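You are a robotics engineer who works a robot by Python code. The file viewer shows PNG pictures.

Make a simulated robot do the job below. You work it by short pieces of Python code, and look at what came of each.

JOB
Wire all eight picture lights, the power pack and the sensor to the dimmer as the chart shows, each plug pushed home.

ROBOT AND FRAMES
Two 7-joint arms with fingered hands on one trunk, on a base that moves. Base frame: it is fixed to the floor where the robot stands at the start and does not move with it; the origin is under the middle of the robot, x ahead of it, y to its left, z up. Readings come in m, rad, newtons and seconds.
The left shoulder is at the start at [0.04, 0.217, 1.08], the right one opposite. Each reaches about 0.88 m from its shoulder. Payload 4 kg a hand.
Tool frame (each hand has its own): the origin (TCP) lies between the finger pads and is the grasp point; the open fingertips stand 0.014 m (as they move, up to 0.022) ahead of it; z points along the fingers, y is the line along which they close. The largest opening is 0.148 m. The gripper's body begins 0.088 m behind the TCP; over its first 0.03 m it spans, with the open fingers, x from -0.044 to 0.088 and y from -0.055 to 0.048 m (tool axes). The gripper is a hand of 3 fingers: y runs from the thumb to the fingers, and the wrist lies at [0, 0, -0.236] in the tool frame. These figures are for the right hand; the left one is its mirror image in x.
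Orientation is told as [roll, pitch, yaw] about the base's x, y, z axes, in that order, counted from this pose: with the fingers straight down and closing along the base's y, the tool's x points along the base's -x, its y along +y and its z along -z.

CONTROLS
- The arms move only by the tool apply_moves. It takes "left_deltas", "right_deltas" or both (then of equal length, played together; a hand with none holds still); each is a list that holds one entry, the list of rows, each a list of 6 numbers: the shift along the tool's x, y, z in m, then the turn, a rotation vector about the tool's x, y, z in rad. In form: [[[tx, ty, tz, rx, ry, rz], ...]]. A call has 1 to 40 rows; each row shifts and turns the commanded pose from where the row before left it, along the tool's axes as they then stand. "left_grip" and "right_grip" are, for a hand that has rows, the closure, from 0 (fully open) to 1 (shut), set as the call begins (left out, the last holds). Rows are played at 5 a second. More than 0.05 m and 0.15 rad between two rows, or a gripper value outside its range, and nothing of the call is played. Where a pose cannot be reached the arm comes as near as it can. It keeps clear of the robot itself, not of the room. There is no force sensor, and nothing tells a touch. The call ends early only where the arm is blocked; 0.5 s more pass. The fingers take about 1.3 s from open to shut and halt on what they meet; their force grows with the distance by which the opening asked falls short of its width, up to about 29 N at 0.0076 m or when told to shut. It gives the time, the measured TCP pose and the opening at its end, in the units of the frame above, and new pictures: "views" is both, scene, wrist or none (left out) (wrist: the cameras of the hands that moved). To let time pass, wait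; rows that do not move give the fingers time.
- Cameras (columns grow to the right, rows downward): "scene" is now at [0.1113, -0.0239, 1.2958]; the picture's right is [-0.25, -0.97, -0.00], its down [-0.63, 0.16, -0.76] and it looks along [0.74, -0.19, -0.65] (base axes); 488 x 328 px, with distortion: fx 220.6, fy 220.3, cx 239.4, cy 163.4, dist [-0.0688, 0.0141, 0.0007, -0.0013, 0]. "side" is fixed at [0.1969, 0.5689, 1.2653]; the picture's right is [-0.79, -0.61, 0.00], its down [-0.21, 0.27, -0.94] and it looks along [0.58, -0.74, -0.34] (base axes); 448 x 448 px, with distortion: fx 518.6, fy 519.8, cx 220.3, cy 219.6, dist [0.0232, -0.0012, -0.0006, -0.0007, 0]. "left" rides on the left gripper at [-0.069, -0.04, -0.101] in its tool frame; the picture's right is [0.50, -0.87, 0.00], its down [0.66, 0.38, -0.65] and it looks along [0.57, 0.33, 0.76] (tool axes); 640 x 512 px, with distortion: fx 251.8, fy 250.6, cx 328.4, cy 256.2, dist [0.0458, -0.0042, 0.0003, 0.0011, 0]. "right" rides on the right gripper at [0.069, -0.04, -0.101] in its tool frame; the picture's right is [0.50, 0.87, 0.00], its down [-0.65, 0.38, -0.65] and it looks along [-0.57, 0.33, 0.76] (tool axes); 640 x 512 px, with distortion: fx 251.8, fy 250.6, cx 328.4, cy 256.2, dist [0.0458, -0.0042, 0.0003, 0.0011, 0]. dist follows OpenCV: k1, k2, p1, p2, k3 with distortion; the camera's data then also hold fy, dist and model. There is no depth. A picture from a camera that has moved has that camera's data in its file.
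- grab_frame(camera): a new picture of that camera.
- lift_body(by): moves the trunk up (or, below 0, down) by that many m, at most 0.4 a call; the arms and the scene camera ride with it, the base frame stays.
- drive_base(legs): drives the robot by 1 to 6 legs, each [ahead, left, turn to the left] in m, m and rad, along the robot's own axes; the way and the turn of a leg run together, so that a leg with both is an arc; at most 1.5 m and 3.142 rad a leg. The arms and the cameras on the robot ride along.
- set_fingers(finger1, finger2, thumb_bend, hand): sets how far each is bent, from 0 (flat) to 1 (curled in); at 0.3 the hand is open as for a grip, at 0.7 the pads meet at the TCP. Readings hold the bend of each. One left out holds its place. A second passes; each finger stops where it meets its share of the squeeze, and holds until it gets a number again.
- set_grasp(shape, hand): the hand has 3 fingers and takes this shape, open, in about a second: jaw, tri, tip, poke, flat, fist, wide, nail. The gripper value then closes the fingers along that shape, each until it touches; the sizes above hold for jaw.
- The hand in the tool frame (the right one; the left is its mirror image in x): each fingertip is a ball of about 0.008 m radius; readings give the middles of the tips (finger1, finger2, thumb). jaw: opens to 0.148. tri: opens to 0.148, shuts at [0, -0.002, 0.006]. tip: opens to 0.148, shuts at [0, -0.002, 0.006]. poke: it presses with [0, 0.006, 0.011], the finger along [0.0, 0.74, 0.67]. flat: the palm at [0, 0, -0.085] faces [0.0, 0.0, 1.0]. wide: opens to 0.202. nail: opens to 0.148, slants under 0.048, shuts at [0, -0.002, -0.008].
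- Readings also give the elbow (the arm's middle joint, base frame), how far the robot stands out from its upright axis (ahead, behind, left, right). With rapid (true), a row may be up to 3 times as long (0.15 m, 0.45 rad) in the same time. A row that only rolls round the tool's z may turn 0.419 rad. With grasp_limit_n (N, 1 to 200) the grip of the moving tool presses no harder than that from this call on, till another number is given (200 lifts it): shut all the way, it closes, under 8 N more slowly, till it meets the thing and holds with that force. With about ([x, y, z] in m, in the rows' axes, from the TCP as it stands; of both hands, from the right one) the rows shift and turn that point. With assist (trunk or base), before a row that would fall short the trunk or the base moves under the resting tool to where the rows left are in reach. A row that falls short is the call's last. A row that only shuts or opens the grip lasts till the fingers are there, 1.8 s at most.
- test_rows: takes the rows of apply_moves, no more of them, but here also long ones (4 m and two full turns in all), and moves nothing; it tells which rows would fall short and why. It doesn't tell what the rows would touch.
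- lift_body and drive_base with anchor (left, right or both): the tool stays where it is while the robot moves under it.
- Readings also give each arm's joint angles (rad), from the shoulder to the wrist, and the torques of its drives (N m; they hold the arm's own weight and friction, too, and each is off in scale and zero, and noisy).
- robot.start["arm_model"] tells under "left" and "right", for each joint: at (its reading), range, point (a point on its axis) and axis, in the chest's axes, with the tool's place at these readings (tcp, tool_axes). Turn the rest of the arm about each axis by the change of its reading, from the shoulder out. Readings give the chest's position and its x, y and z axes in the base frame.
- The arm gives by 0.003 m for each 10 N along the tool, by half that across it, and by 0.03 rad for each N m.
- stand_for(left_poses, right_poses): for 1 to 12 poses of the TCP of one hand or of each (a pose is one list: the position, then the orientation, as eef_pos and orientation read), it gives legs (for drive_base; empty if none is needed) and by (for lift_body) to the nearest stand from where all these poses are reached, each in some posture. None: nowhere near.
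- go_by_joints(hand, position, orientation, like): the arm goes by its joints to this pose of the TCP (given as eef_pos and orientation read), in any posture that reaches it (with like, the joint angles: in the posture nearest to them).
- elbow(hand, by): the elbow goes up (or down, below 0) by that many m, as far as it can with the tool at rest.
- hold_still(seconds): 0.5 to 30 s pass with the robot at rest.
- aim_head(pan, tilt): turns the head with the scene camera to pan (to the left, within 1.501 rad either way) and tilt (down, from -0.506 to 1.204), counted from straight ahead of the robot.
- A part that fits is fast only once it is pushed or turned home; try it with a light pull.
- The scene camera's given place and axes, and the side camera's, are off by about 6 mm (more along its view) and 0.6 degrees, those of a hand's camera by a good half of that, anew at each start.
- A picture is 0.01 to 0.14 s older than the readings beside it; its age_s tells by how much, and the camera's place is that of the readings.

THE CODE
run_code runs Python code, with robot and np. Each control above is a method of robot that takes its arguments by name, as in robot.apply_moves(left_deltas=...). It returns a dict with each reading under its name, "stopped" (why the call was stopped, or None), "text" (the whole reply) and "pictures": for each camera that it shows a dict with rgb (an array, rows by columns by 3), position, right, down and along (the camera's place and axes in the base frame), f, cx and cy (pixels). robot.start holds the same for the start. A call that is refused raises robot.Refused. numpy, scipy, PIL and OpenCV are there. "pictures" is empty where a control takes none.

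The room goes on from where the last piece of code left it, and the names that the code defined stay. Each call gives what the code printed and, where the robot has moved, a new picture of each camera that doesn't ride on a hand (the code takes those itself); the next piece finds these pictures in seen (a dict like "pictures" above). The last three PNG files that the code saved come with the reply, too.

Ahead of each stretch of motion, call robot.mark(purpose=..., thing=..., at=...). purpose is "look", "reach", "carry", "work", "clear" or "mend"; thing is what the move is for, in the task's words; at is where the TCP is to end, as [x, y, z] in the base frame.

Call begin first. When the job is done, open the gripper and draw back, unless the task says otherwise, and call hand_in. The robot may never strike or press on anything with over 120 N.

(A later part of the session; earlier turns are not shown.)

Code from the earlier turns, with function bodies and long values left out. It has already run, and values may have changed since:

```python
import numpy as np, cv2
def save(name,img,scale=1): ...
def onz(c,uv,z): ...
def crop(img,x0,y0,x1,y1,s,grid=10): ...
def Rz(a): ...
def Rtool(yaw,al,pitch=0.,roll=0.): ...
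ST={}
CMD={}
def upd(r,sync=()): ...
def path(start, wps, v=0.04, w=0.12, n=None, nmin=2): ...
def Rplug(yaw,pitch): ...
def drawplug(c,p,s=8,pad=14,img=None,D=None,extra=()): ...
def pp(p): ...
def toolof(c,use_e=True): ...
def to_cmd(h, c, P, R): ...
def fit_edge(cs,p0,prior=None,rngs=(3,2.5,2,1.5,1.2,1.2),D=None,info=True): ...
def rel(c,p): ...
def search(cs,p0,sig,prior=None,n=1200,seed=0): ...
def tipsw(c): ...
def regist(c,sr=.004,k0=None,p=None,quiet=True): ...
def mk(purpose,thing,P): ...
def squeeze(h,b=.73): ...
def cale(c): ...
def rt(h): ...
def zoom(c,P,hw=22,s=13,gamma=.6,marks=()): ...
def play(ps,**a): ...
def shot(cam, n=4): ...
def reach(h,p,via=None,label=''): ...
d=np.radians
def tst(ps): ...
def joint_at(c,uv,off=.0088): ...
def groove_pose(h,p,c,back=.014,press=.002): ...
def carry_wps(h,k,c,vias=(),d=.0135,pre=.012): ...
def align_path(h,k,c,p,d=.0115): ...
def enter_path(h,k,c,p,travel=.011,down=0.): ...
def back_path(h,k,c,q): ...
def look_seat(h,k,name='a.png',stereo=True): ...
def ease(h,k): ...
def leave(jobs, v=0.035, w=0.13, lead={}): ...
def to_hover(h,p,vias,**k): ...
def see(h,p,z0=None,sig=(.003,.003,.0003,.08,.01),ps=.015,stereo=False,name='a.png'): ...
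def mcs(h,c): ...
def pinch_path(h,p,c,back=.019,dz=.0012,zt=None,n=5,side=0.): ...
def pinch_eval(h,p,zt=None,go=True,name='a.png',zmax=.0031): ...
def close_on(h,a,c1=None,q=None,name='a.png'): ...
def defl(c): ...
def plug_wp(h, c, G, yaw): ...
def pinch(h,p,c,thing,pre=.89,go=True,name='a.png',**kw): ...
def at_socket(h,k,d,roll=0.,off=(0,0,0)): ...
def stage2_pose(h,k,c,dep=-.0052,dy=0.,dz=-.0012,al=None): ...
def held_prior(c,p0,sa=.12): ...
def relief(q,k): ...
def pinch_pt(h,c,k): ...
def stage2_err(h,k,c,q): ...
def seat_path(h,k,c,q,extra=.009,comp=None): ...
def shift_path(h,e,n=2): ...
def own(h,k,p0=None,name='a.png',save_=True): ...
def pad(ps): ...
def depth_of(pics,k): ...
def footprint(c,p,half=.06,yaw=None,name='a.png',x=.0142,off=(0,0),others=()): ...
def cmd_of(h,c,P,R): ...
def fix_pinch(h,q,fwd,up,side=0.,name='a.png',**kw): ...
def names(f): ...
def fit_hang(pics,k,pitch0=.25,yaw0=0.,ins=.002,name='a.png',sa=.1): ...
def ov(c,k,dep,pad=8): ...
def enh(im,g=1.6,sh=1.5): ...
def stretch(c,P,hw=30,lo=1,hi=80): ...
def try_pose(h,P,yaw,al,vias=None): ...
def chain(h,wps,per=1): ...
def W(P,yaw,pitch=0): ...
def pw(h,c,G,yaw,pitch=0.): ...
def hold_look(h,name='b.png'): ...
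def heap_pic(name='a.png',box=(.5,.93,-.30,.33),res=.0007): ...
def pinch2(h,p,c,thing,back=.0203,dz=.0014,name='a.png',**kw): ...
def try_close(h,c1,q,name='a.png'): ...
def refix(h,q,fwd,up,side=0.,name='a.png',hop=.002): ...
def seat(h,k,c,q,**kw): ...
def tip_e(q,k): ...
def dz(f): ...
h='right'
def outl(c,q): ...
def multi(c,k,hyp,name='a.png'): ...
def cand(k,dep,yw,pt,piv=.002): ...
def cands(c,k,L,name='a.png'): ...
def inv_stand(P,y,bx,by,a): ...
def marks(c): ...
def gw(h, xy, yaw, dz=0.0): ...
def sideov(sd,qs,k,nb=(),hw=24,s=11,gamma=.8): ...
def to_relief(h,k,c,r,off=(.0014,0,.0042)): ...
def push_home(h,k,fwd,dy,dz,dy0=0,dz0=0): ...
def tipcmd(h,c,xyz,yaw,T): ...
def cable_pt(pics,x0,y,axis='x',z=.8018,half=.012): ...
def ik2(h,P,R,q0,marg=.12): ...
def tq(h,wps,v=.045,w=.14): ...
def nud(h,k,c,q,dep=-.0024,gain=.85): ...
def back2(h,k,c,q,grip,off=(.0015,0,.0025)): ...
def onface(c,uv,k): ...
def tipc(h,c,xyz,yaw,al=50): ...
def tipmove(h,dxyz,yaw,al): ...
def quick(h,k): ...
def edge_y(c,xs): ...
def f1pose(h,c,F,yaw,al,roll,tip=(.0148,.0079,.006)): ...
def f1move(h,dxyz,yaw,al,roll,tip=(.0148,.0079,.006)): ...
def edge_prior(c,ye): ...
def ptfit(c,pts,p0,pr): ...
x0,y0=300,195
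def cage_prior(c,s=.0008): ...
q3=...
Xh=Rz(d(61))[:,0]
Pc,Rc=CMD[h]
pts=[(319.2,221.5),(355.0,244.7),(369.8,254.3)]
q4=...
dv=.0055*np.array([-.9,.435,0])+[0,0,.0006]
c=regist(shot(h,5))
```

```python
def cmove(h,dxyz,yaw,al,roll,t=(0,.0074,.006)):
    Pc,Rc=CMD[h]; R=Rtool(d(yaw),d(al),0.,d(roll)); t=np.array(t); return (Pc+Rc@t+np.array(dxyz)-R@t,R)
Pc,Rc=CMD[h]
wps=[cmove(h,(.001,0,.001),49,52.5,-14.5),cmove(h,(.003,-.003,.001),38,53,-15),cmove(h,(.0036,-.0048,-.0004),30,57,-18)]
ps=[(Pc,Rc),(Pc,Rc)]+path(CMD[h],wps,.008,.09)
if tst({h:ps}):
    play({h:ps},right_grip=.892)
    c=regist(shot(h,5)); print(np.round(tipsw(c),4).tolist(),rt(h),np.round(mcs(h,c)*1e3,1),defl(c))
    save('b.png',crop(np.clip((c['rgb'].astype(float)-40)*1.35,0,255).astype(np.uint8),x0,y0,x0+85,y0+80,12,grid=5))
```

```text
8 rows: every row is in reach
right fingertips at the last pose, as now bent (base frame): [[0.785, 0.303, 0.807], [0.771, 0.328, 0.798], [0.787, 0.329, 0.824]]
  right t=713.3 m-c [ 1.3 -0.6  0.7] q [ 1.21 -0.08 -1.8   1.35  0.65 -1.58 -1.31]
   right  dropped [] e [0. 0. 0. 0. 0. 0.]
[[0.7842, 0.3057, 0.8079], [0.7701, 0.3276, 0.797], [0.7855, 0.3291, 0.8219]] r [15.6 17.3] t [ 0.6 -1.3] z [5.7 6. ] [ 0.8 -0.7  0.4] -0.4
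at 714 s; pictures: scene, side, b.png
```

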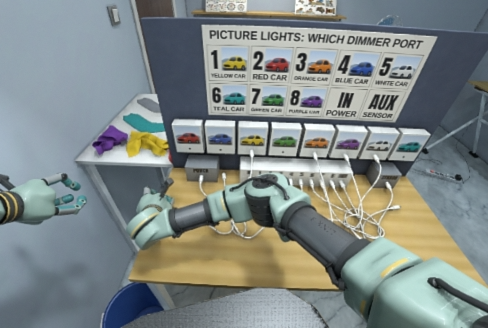

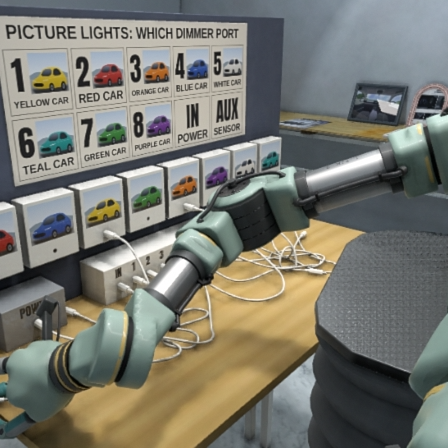

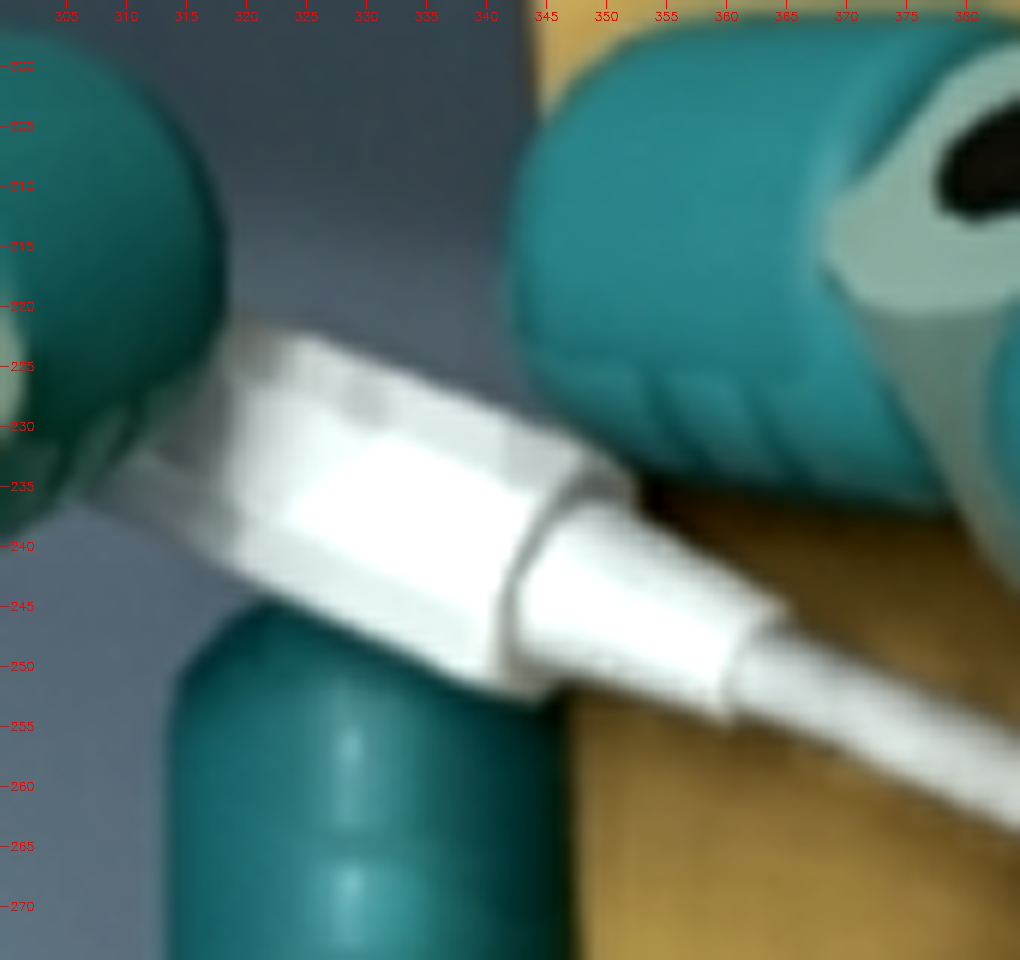

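```python
pts=[(309.8,228.0),(347.3,243.0),(362.5,250.0)]
g=np.array([.788,.333,.805,d(52),0])
for pr in (edge_prior(c,.3172),cage_prior(c)):
    q4,res=ptfit(c,pts,g,pr); print(pp(q4),'|',rel(c,q4),res)
    X=Rplug(q4[3],q4[4])[:,0]; v=q4[:3]-tipsw(c); print('   tips behind front',np.round(v@X*1e3,1),'dist',np.round(np.linalg.norm(v-np.outer(v@X,X),axis=1)*1e3,1))
save('a.png',cv2.resize(drawplug(cale(c),q4,12,12),(600,600)))
```

```text
front [0.7866 0.3353 0.8078] yaw 59.1 pitch 6.5 | ahead 21.3 side -0.2 up 3.0 | alpha 40.6 yaw-in-hand -24.7 [ 0.7  0.  -2.9 -0.3  2.1  0.4 -0.3 -0.4]
   tips behind front [26.4 16.2  4.2] dist [13.5 13.6 14.9]
front [0.7872 0.3363 0.8063] yaw 59.1 pitch 8.4 | ahead 22.3 side -1.0 up 1.1 | alpha 38.6 yaw-in-hand -24.0 [ 0.7 -0.  -2.7 -0.3  2.   0.2  0.5]
   tips behind front [27.3 17.4  4.7] dist [14.2 12.3 16.6]
at 714 s; pictures: a.png
```

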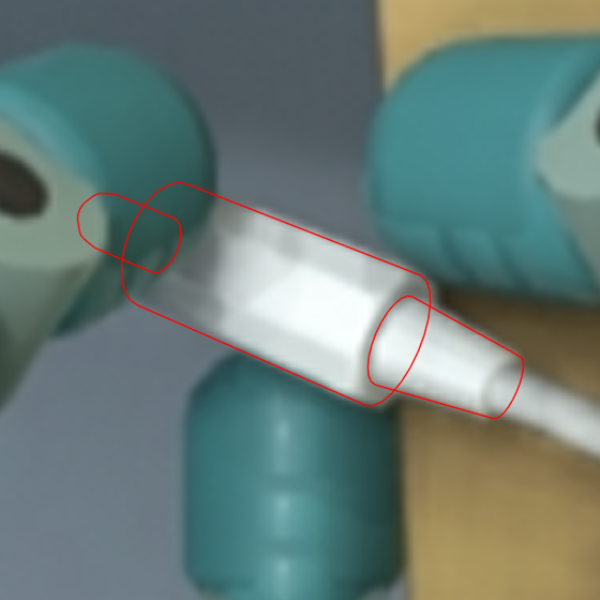

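```python
upd(robot.set_fingers(thumb_bend=.64,hand=h))
squeeze(h,.73)
c=regist(shot(h,5)); print(np.round(tipsw(c),4).tolist(),rt(h),np.round(mcs(h,c)*1e3,1),defl(c),ST['time_s'])
save('b.png',crop(np.clip((c['rgb'].astype(float)-40)*1.35,0,255).astype(np.uint8),x0-8,y0-5,x0+80,y0+75,12,grid=5))
```

```text
tips [[5.5, 5.2, 5.3], [-3.6, 4.0, 3.4], [0.3, -18.1, 5.8]]
   right  dropped [] e [0. 0. 0. 0. 0. 0.]
[[0.7798, 0.3136, 0.8064], [0.7743, 0.3211, 0.8055], [0.7856, 0.3296, 0.8231]] r [7.4 5.1] t [-1.8 -1.7] z [5.3 3.4] [-0.  -0.6 -0.3] -1.9 716.6
at 719 s; pictures: scene, side, b.png
```

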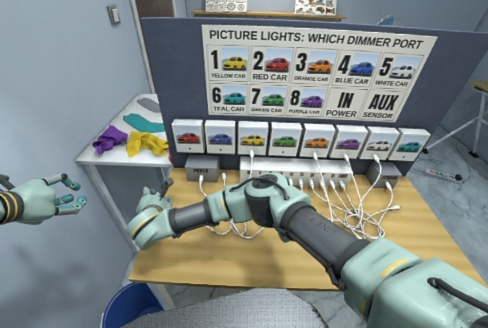

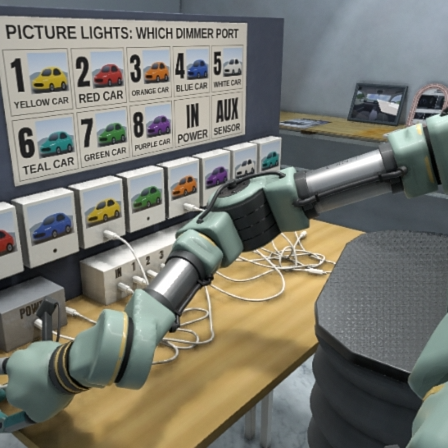

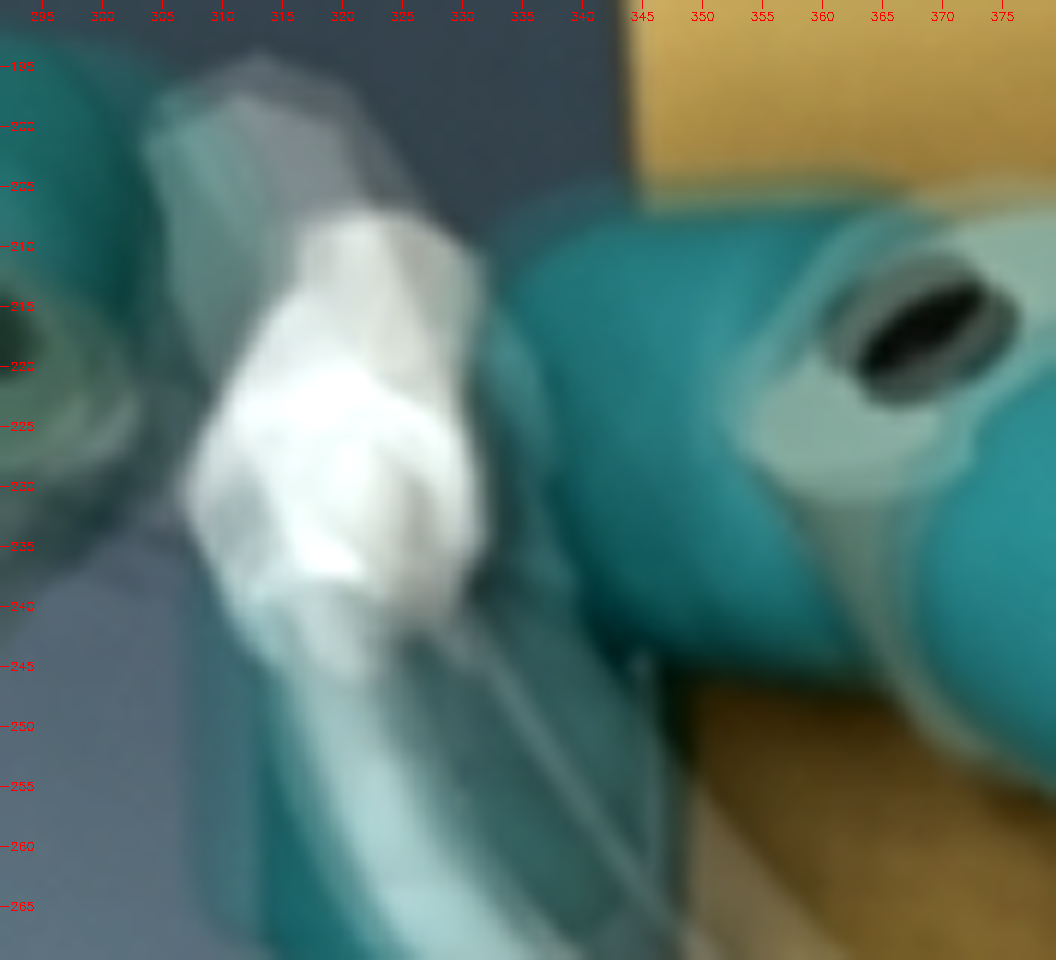

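```python
c=regist(shot(h,4)); cl=regist(shot('left',4)); sc=shot('scene',4)
save('a.png',crop(c['rgb'],230,140,480,380,4,grid=20))
save('b.png',np.hstack([zoom(cl,np.array([.775,.32,.815]),90,4,gamma=.8),cv2.resize(zoom(sc,np.array([.775,.32,.815]),30,12,gamma=.8),(720,720))]))
print(ST['right_bend'],ST['right_fingertips'])
```

```text
right  dropped [] e [0. 0. 0. 0. 0. 0.]
   left red dropped [] e [ 0.3  0.4 -0.1 -0.9  0.8  0.7]
[0.7, 0.72, 0.65] [[0.0055, 0.0052, 0.0053], [-0.0036, 0.004, 0.0034], [0.0003, -0.0181, 0.0058]]
at 720 s; pictures: a.png, b.png
```

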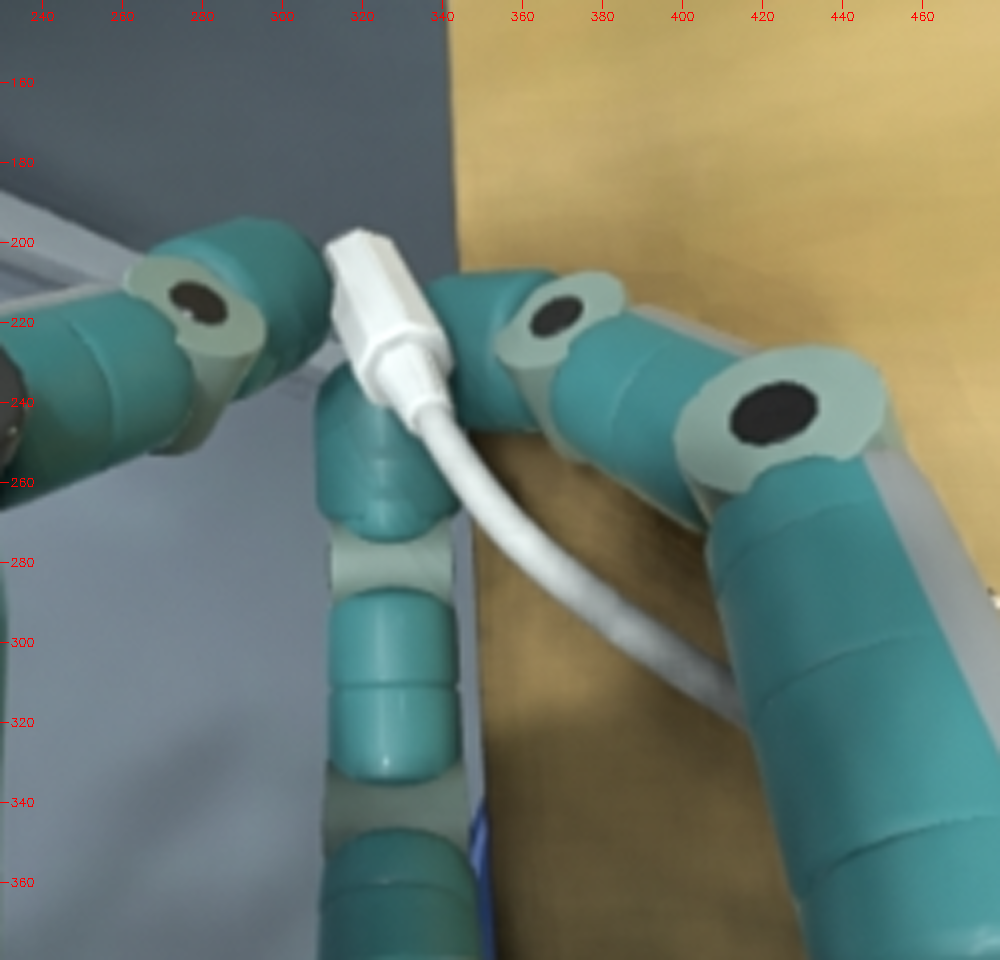

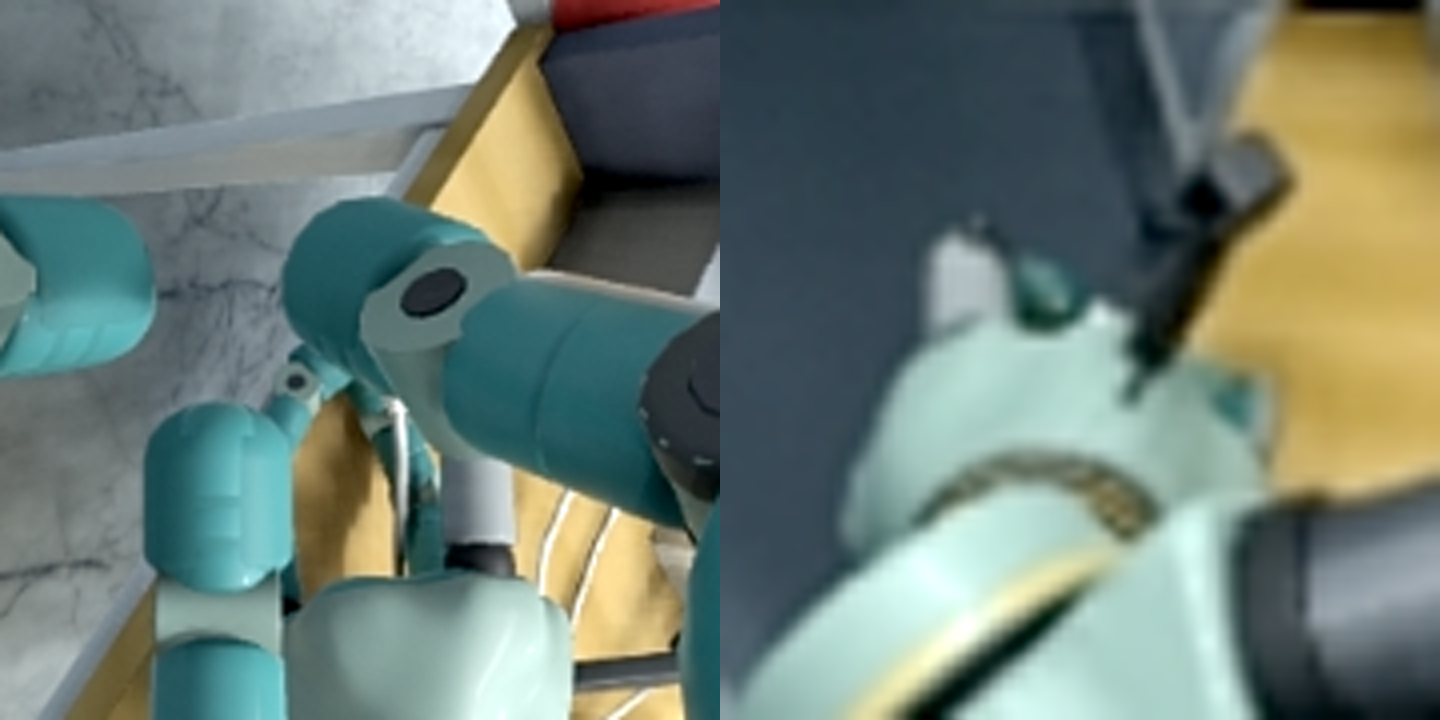

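```python
upd(robot.hold_still(seconds=.5))
c=regist(shot(h,5)); print(ST['right_bend'],np.round(np.array(ST['right_fingertips'])*1e3,1).tolist(),np.round(ST['right_joint torques'],1),ST['time_s'])
x0,y0=290,185
save('b.png',crop(np.clip((c['rgb'].astype(float)-40)*1.25,0,255).astype(np.uint8),x0,y0,x0+80,y0+80,12,grid=5))
```

```text
right  dropped [] e [0. 0. 0. 0. 0. 0.]
[0.71, 0.72, 0.65] [[4.9, 3.7, 5.2], [-5.3, 0.1, 2.7], [0.0, -12.8, 4.1]] [16.7 -3.1  5.9  1.2 -0.7 -0.3 -0. ] 720.1
at 721 s; pictures: scene, side, b.png
```

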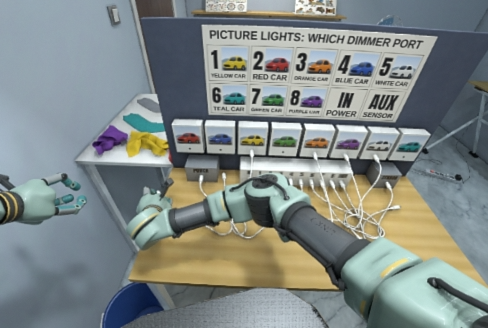

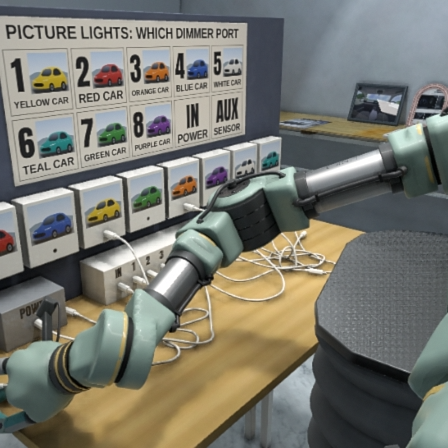

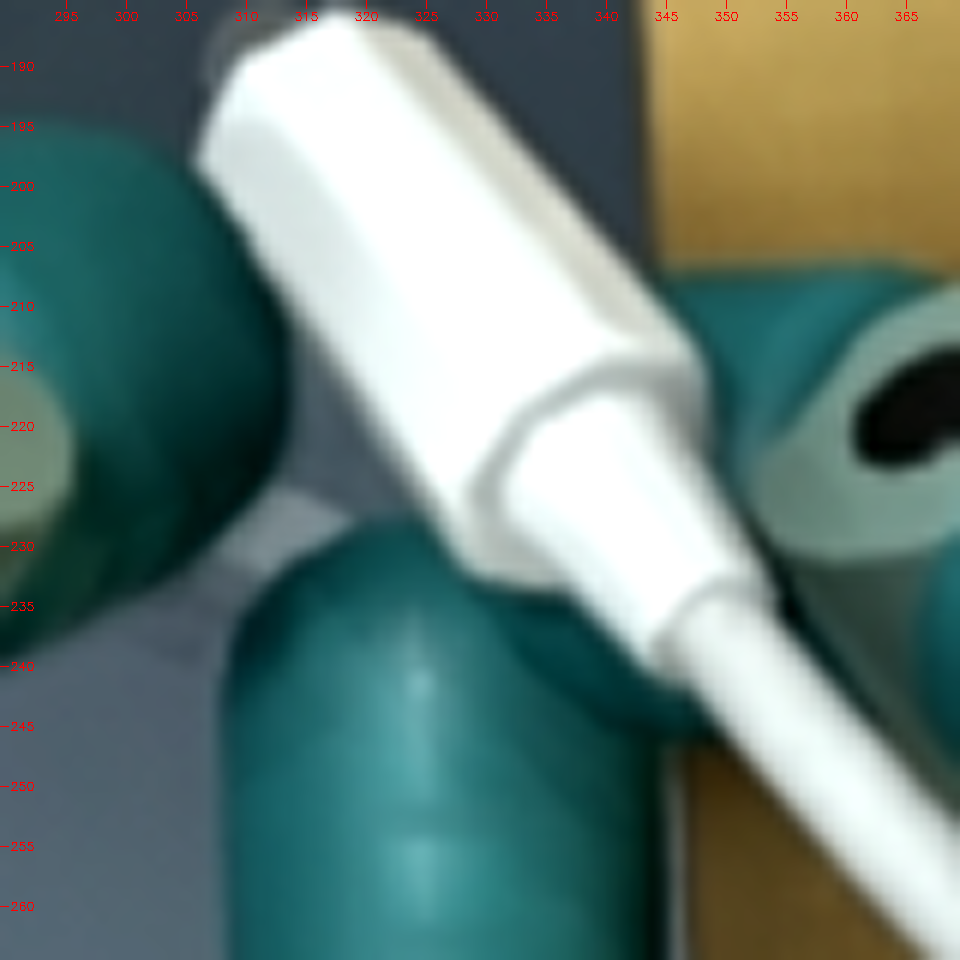

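```python
c=regist(shot(h,4)); cc=cale(c); Pt,Rt=toolof(c)
P0=np.array(cc['position']); dr=onz(cc,(316,193),0.5)-P0; dr/=np.linalg.norm(dr)
res=[]
for dist,yw,pt in [(.135,25,-5),(.14,20,-20)]:
    g=np.r_[P0+dist*dr,d(yw),d(pt)]
    q5=search([cc],g,(.004,.004,.004,.2,.2),None); q5=fit_edge([cc],q5,lambda p:(p-g)/np.array([.02,.02,.02,1,1]),rngs=(1.5,1.2,1.2))
    X=Rplug(q5[3],q5[4])[:,0]
    print(pp(q5),'tool front',np.round(Rt.T@(q5[:3]-Pt)*1e3,1),'dir',np.round(Rt.T@X,2))
    v=q5[:3]-tipsw(c); print('   tips behind front',np.round(v@X*1e3,1),'dist',np.round(np.linalg.norm(v-np.outer(v@X,X),axis=1)*1e3,1))
    res.append(cv2.resize(drawplug(cc,q5,12,14),(560,560)))
save('a.png',np.hstack(res+[cv2.resize(crop(c['rgb'],230,140,480,390,3,grid=20),(560,560))]))
```

```text
right  dropped [] e [0. 0. 0. 0. 0. 0.]
   edges [29] sd mm [1.14 1.14 1.66] deg [1.  2.1]
front [0.8006 0.3247 0.8129] yaw 36.6 pitch -16.9 tool front [  8.2 -12.6  21.9] dir [-0.19 -0.31  0.93]
   tips behind front [20.  19.3 14.9] dist [12.4 18.5 12.7]
   edges [33] sd mm [1.11 1.1  1.61] deg [1. 2.]
front [0.8008 0.3249 0.8126] yaw 36.6 pitch -16.9 tool front [  8.  -12.5  22.3] dir [-0.19 -0.31  0.93]
   tips behind front [20.4 19.7 15.3] dist [12.2 18.3 12.7]
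at 721 s; pictures: a.png
```

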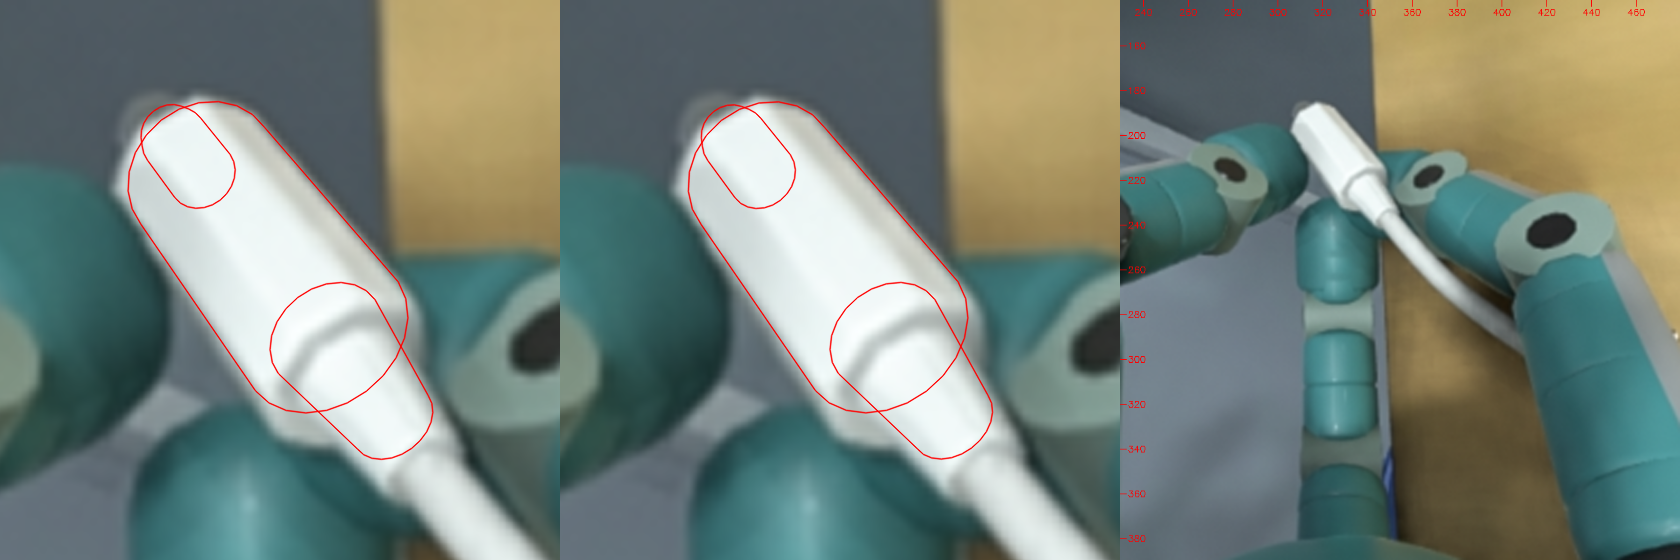

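```python
pts=[(315.7,193.5),(338.0,222.7),(349.0,236.7)]
for pr in (cage_prior(c,.0007),):
  for g in (q5, np.r_[q5[:3]+[0,-.004,.008],d(25),0]):
    q6,res=ptfit(c,pts,g,pr); X=Rplug(q6[3],q6[4])[:,0]
    print(pp(q6),'tool front',np.round(Rt.T@(q6[:3]-Pt)*1e3,1),'dir',np.round(Rt.T@X,2),res)
    v=q6[:3]-tipsw(c); print('   tips behind front',np.round(v@X*1e3,1),'dist',np.round(np.linalg.norm(v-np.outer(v@X,X),axis=1)*1e3,1))
print('gravity in tool',np.round(Rt.T@[0,0,-1],2))
save('a.png',cv2.resize(drawplug(cc,q6,12,14),(560,560)))
```

```text
front [0.7992 0.3225 0.8184] yaw 34.0 pitch -6.4 tool front [ 11.1 -15.4  17.3] dir [-0.1  -0.47  0.88] [ 0.1  0.2 -0.4 -0.9  0.3  0.6 -0.1]
   tips behind front [19.  18.5 11.8] dist [13.7 19.5 12.9]
front [0.7992 0.3225 0.8184] yaw 34.0 pitch -6.4 tool front [ 11.1 -15.4  17.3] dir [-0.1  -0.47  0.88] [ 0.1  0.2 -0.4 -0.9  0.3  0.6 -0.1]
   tips behind front [19.  18.5 11.8] dist [13.7 19.5 12.9]
gravity in tool [-0.31  0.8   0.52]
at 721 s; pictures: a.png
```

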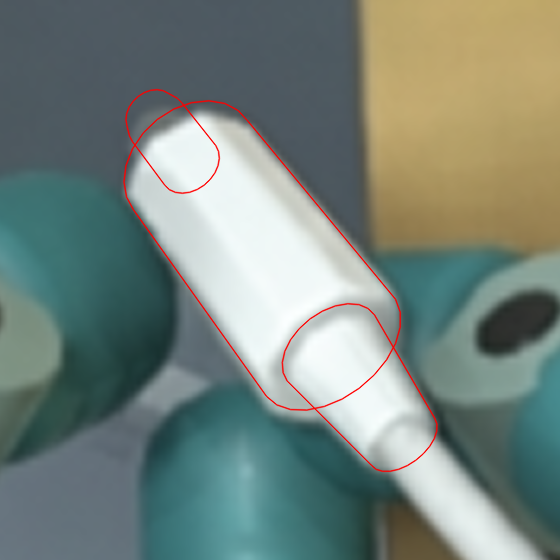

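```python
def cpose(P,yaw,al,roll,t=(0,0,.006)):
    R=Rtool(d(yaw),d(al),0.,d(roll)); return (np.array(P,float)-R@np.array(t),R)
w1=[cmove(h,(.002,-.001,.014),31,57,-20),cpose((.805,.305,.84),40,62,-45)]
print(tq(h,w1))
for al in (85,75):
    w2=w1+[cpose((.82,.27,.89),20,72,-20),cpose((.86,.222,.921),-1.4,al,0),cpose((.888,.222,.921),-1.4,al,0)]
    print(al,tq(h,w2)); chain(h,path(CMD[h],w2,.05,.14))
```

```text
(6, 'every row is in reach')
85 (14, 'every row is in reach')
14 every row is in reach
75 (14, 'every row is in reach')
14 every row is in reach
at 721 s; pictures: scene, side
```

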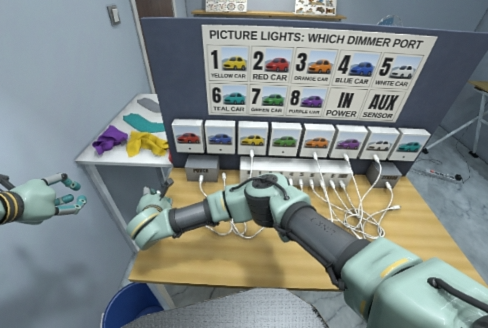

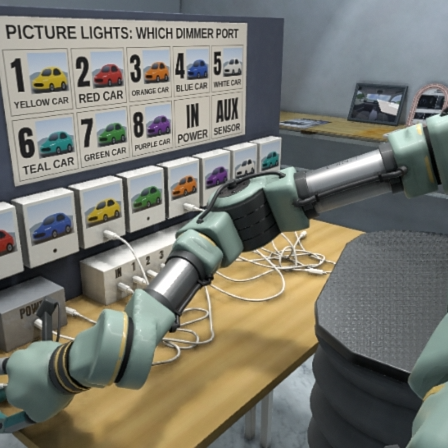

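```python
mk('mend','red light plug: settle it between the three fingertips',w1[-1][0])
play({h:path(CMD[h],w1,.02,.09)})
c=regist(shot(h,4)); print(ST['right_bend'],np.round(np.array(ST['right_fingertips'])*1e3,1).tolist(),ST['time_s'])
save('a.png',crop(c['rgb'],250,150,450,330,5,grid=10))
```

```text
right t=722.7 m-c [ 1.  -1.2  0.5] q [ 1.32 -0.06 -2.01  1.4   0.55 -1.61 -1.53]
   right  dropped [] e [0. 0. 0. 0. 0. 0.]
[0.71, 0.72, 0.64] [[4.3, 3.0, 3.0], [-5.3, 0.1, 2.7], [-0.2, -18.8, 6.3]] 722.7
at 723 s; pictures: scene, side, a.png
```

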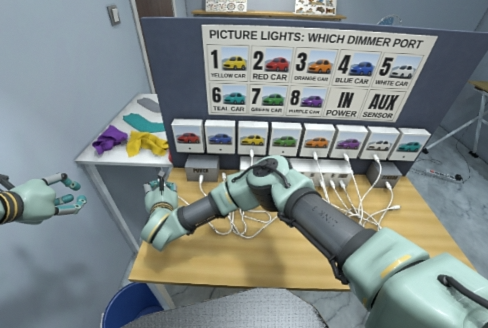

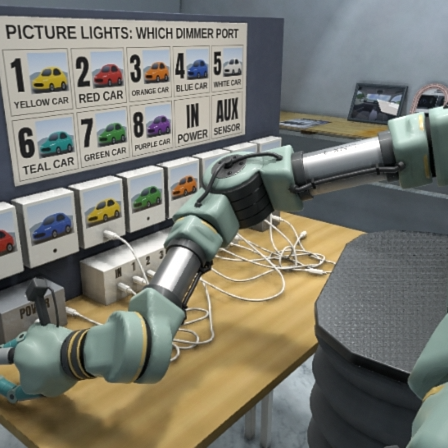

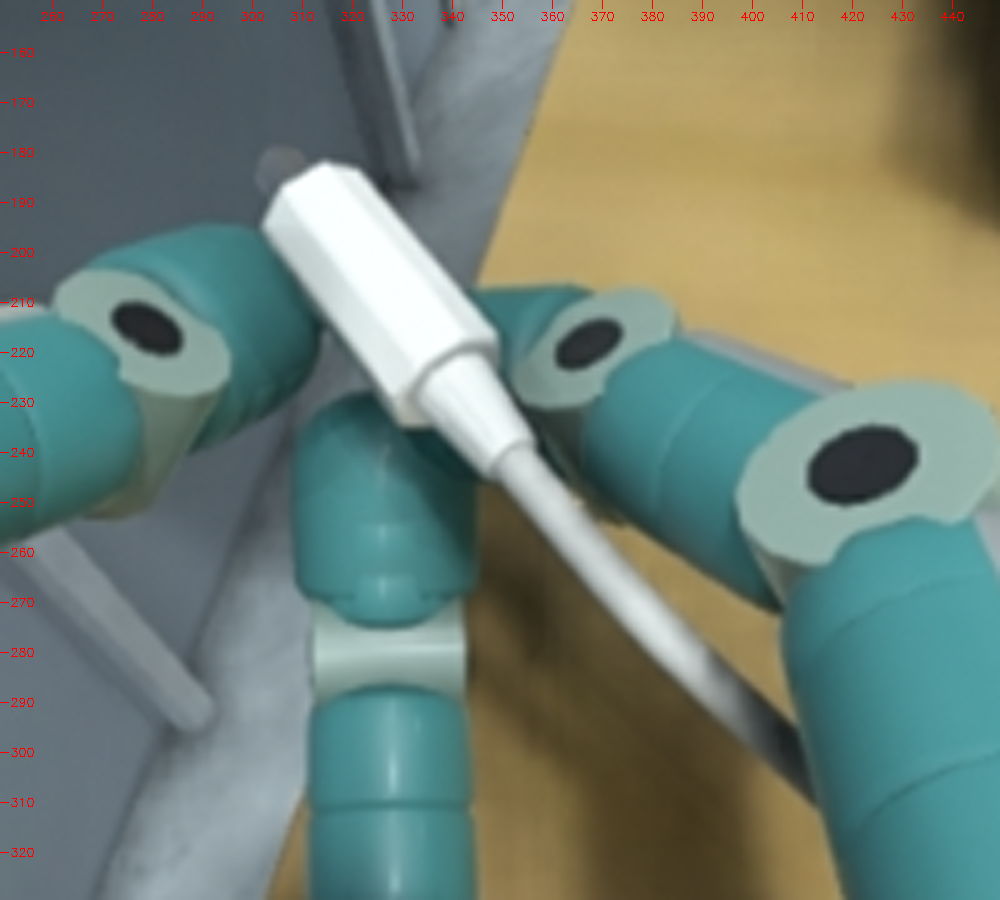

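```python
upd(robot.set_fingers(finger1=.65,finger2=.69,thumb_bend=.632,hand=h))
c=regist(shot(h,4)); print(ST['right_bend'],np.round(np.array(ST['right_fingertips'])*1e3,1).tolist(),ST['time_s'])
save('a.png',crop(c['rgb'],250,150,450,330,5,grid=10))
```

```text
right  dropped [] e [0. 0. 0. 0. 0. 0.]
[0.65, 0.69, 0.63] [[14.9, 7.4, 6.3], [-8.7, 4.9, 6.3], [0.1, -21.2, 6.2]] 724.3
at 724 s; pictures: scene, side, a.png
```

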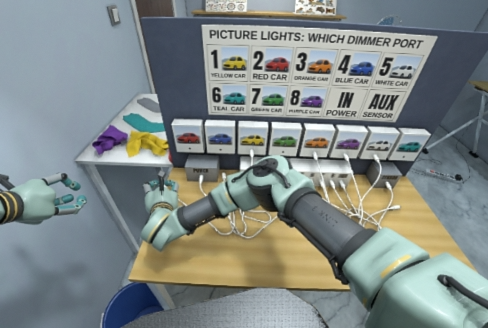

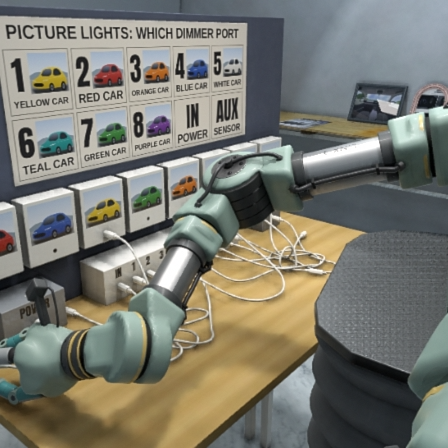

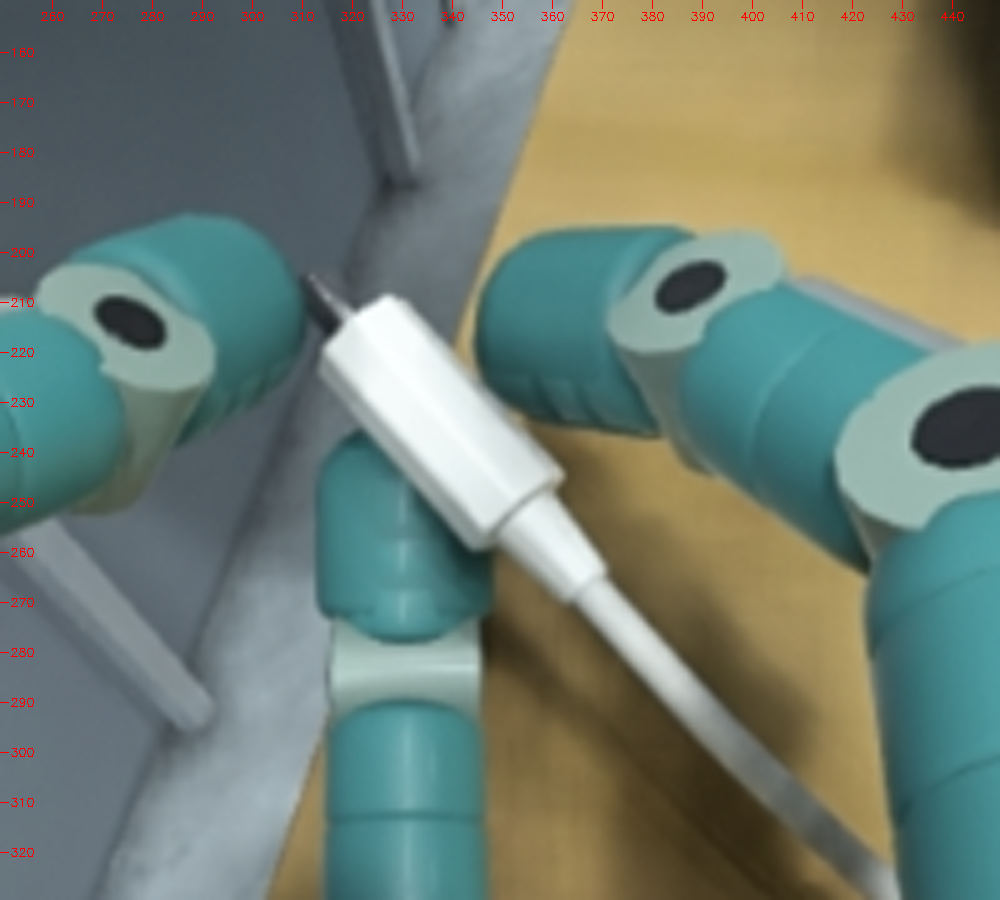

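```python
def v_prior(c,s=.0007,idx=(0,1),dist=.0137):
    F=tipsw(c)[list(idx)]
    def pr(p):
        X=Rplug(p[3],p[4])[:,0]; v=F-p[:3]; return (np.linalg.norm(v-np.outer(v@X,X),axis=1)-dist)/s
    return pr
def report(c,q):
    Pt,Rt=toolof(c); X=Rplug(q[3],q[4])[:,0]; v=q[:3]-tipsw(c)
    print(pp(q),'tool front',np.round(Rt.T@(q[:3]-Pt)*1e3,1),'dir',np.round(Rt.T@X,2),'| tips behind front',np.round(v@X*1e3,1),'dist',np.round(np.linalg.norm(v-np.outer(v@X,X),axis=1)*1e3,1))
Pt,Rt=toolof(c); X=Rt@np.array([0,-.6,.8])
g=np.r_[Pt+Rt@np.array([1,-10,10])*1e-3,np.arctan2(X[1],X[0]),np.arcsin(X[2])]
q7,res=ptfit(c,[(321.7,215.3),(353.8,251.7),(367.2,267)],g,v_prior(c)); report(c,q7); print(res, rel(c,q7))
save('a.png',cv2.resize(drawplug(cale(c),q7,12,14),(560,560)))
```

```text
front [0.8075 0.3075 0.8495] yaw 58.2 pitch 31.8 tool front [ 6.7 -8.9  6.6] dir [ 0.19 -0.87  0.45] | tips behind front [12.8 15.  -9.4] dist [13.  14.2 10.4]
[ 0.4  0.8 -0.7 -0.4 -0.1 -0.1 -1.   0.7] ahead 13.9 side 1.0 up 6.6 | alpha 27.3 yaw-in-hand 10.8
at 724 s; pictures: a.png
```

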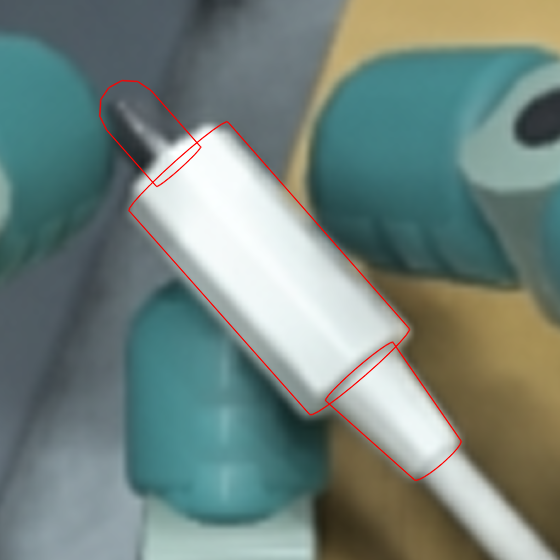

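```python
tt=(.003,.006,.006)
def cposec(P,yaw,al,roll,t): return to_cmd(h,c,*cpose(P,yaw,al,roll,t))
wps=[cposec((.805,.303,.83),47,62,-28,tt),cposec((.802,.296,.8145),55,62,-12,tt)]
ps=path(CMD[h],wps,.012,.08)
if tst({h:ps}):
    play({h:ps})
    c=regist(shot(h,4)); print(np.round(tipsw(c),4).tolist(),np.round(mcs(h,c)*1e3,1),ST['time_s'])
    save('a.png',crop(c['rgb'],270,170,420,310,7,grid=10))
```

```text
10 rows: every row is in reach
right fingertips at the last pose, as now bent (base frame): [[0.813, 0.288, 0.817], [0.794, 0.303, 0.814], [0.805, 0.31, 0.838]]
  right t=726.8 m-c [ 1.9 -1.9  2. ] q [ 1.35  0.2  -1.97  1.5   0.23 -0.84 -1.43]
   right  dropped [] e [0. 0. 0. 0. 0. 0.]
[[0.8125, 0.2892, 0.8164], [0.794, 0.3038, 0.8136], [0.8041, 0.3115, 0.8381]] [ 0.3 -0.6  0.2] 726.8
at 727 s; pictures: scene, side, a.png
```

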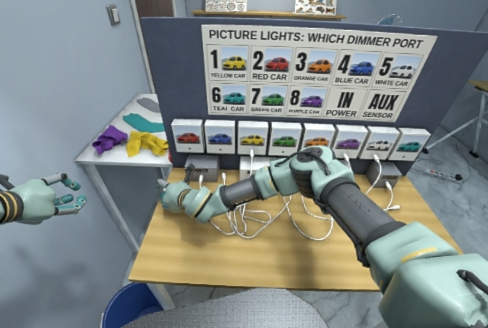

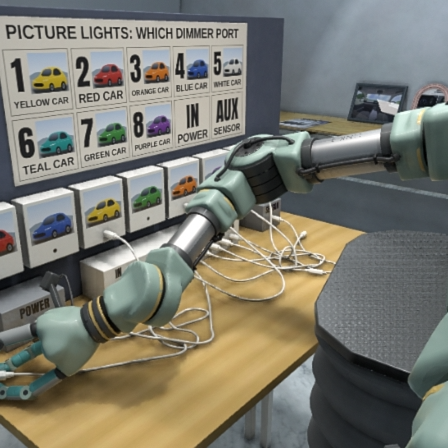

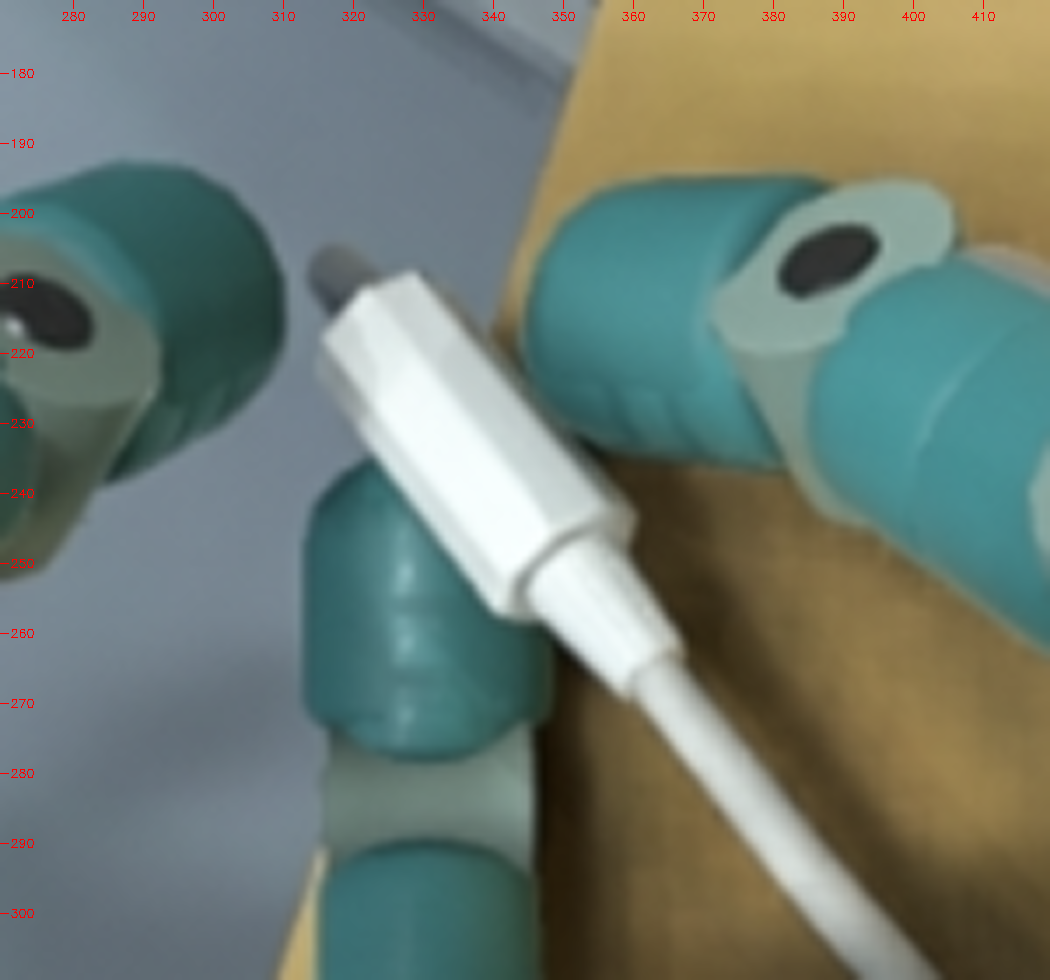

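```python
Pc,Rc=CMD[h]
dv=-.055*Rz(d(56))[:,0]+[0,0,-.001]
play({h:path(CMD[h],[(Pc+dv,Rc)],.016,.08)})
c=regist(shot(h,4)); print(np.round(tipsw(c),4).tolist(),np.round(mcs(h,c)*1e3,1),ST['time_s'])
save('a.png',crop(c['rgb'],270,170,420,310,7,grid=10))
```

```text
right t=728.1 m-c [ 1.  -0.8  1.4] q [ 1.32  0.33 -1.96  1.73  0.2  -0.98 -1.4 ]
   right  dropped [] e [0. 0. 0. 0. 0. 0.]
[[0.7812, 0.2439, 0.8147], [0.7627, 0.2585, 0.8119], [0.7728, 0.2662, 0.8364]] [-0.2 -0.3 -0.5] 728.1
at 728 s; pictures: scene, side, a.png
```

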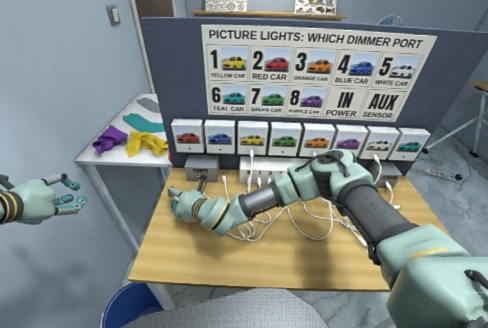

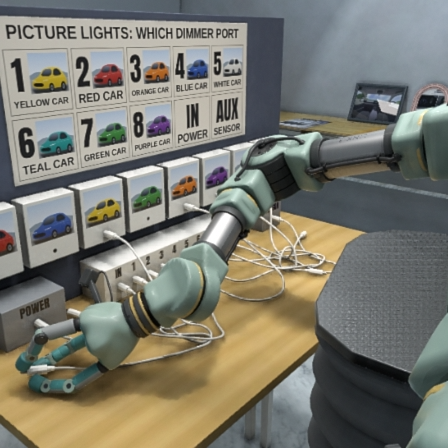

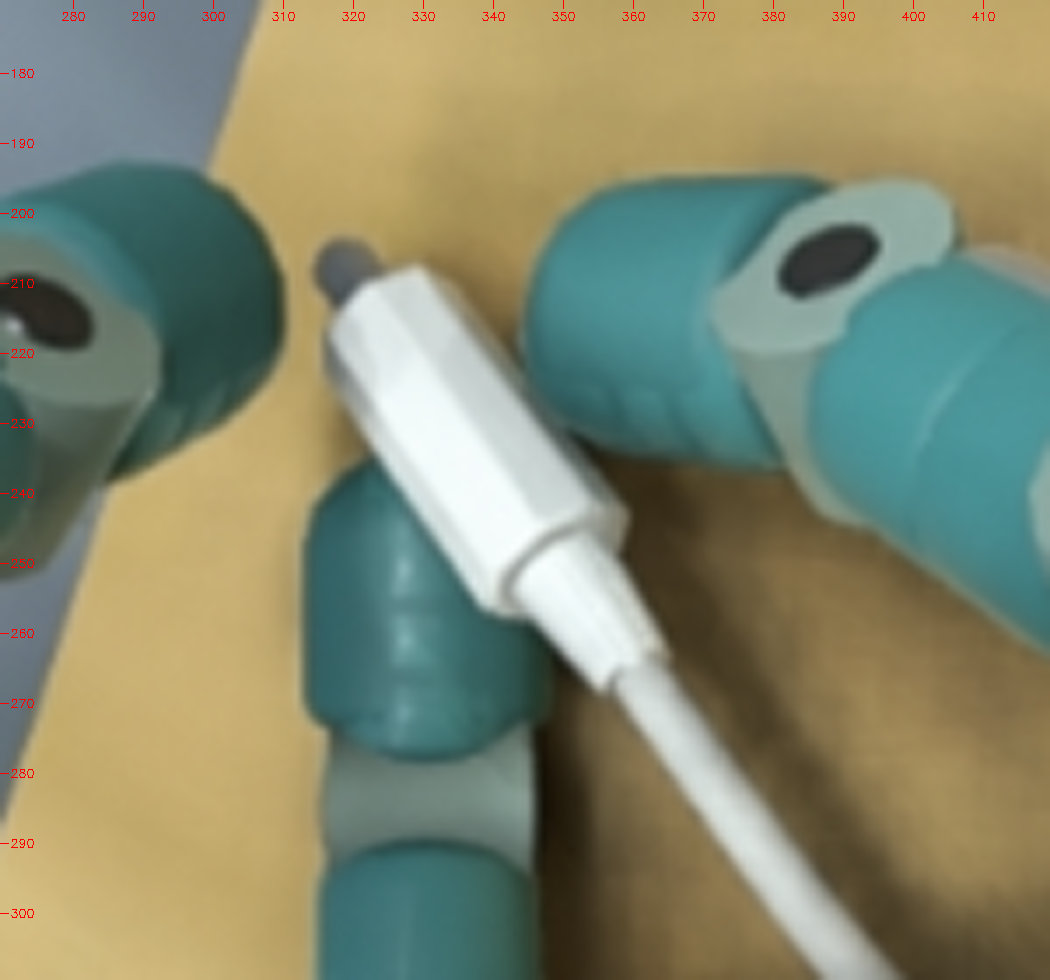

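```python
upd(robot.set_fingers(finger1=.667,finger2=.667,thumb_bend=.667,hand=h))
c=regist(shot(h,4)); print(ST['right_bend'],np.round(np.array(ST['right_fingertips'])*1e3,1).tolist(),ST['time_s'])
save('a.png',crop(c['rgb'],270,170,420,310,7,grid=10))
```

```text
right  dropped [] e [0. 0. 0. 0. 0. 0.]
[0.66, 0.65, 0.66] [[12.2, 8.3, 5.8], [-13.6, 9.3, 8.0], [-0.3, -15.0, 5.6]] 729.5
at 730 s; pictures: scene, side, a.png
```

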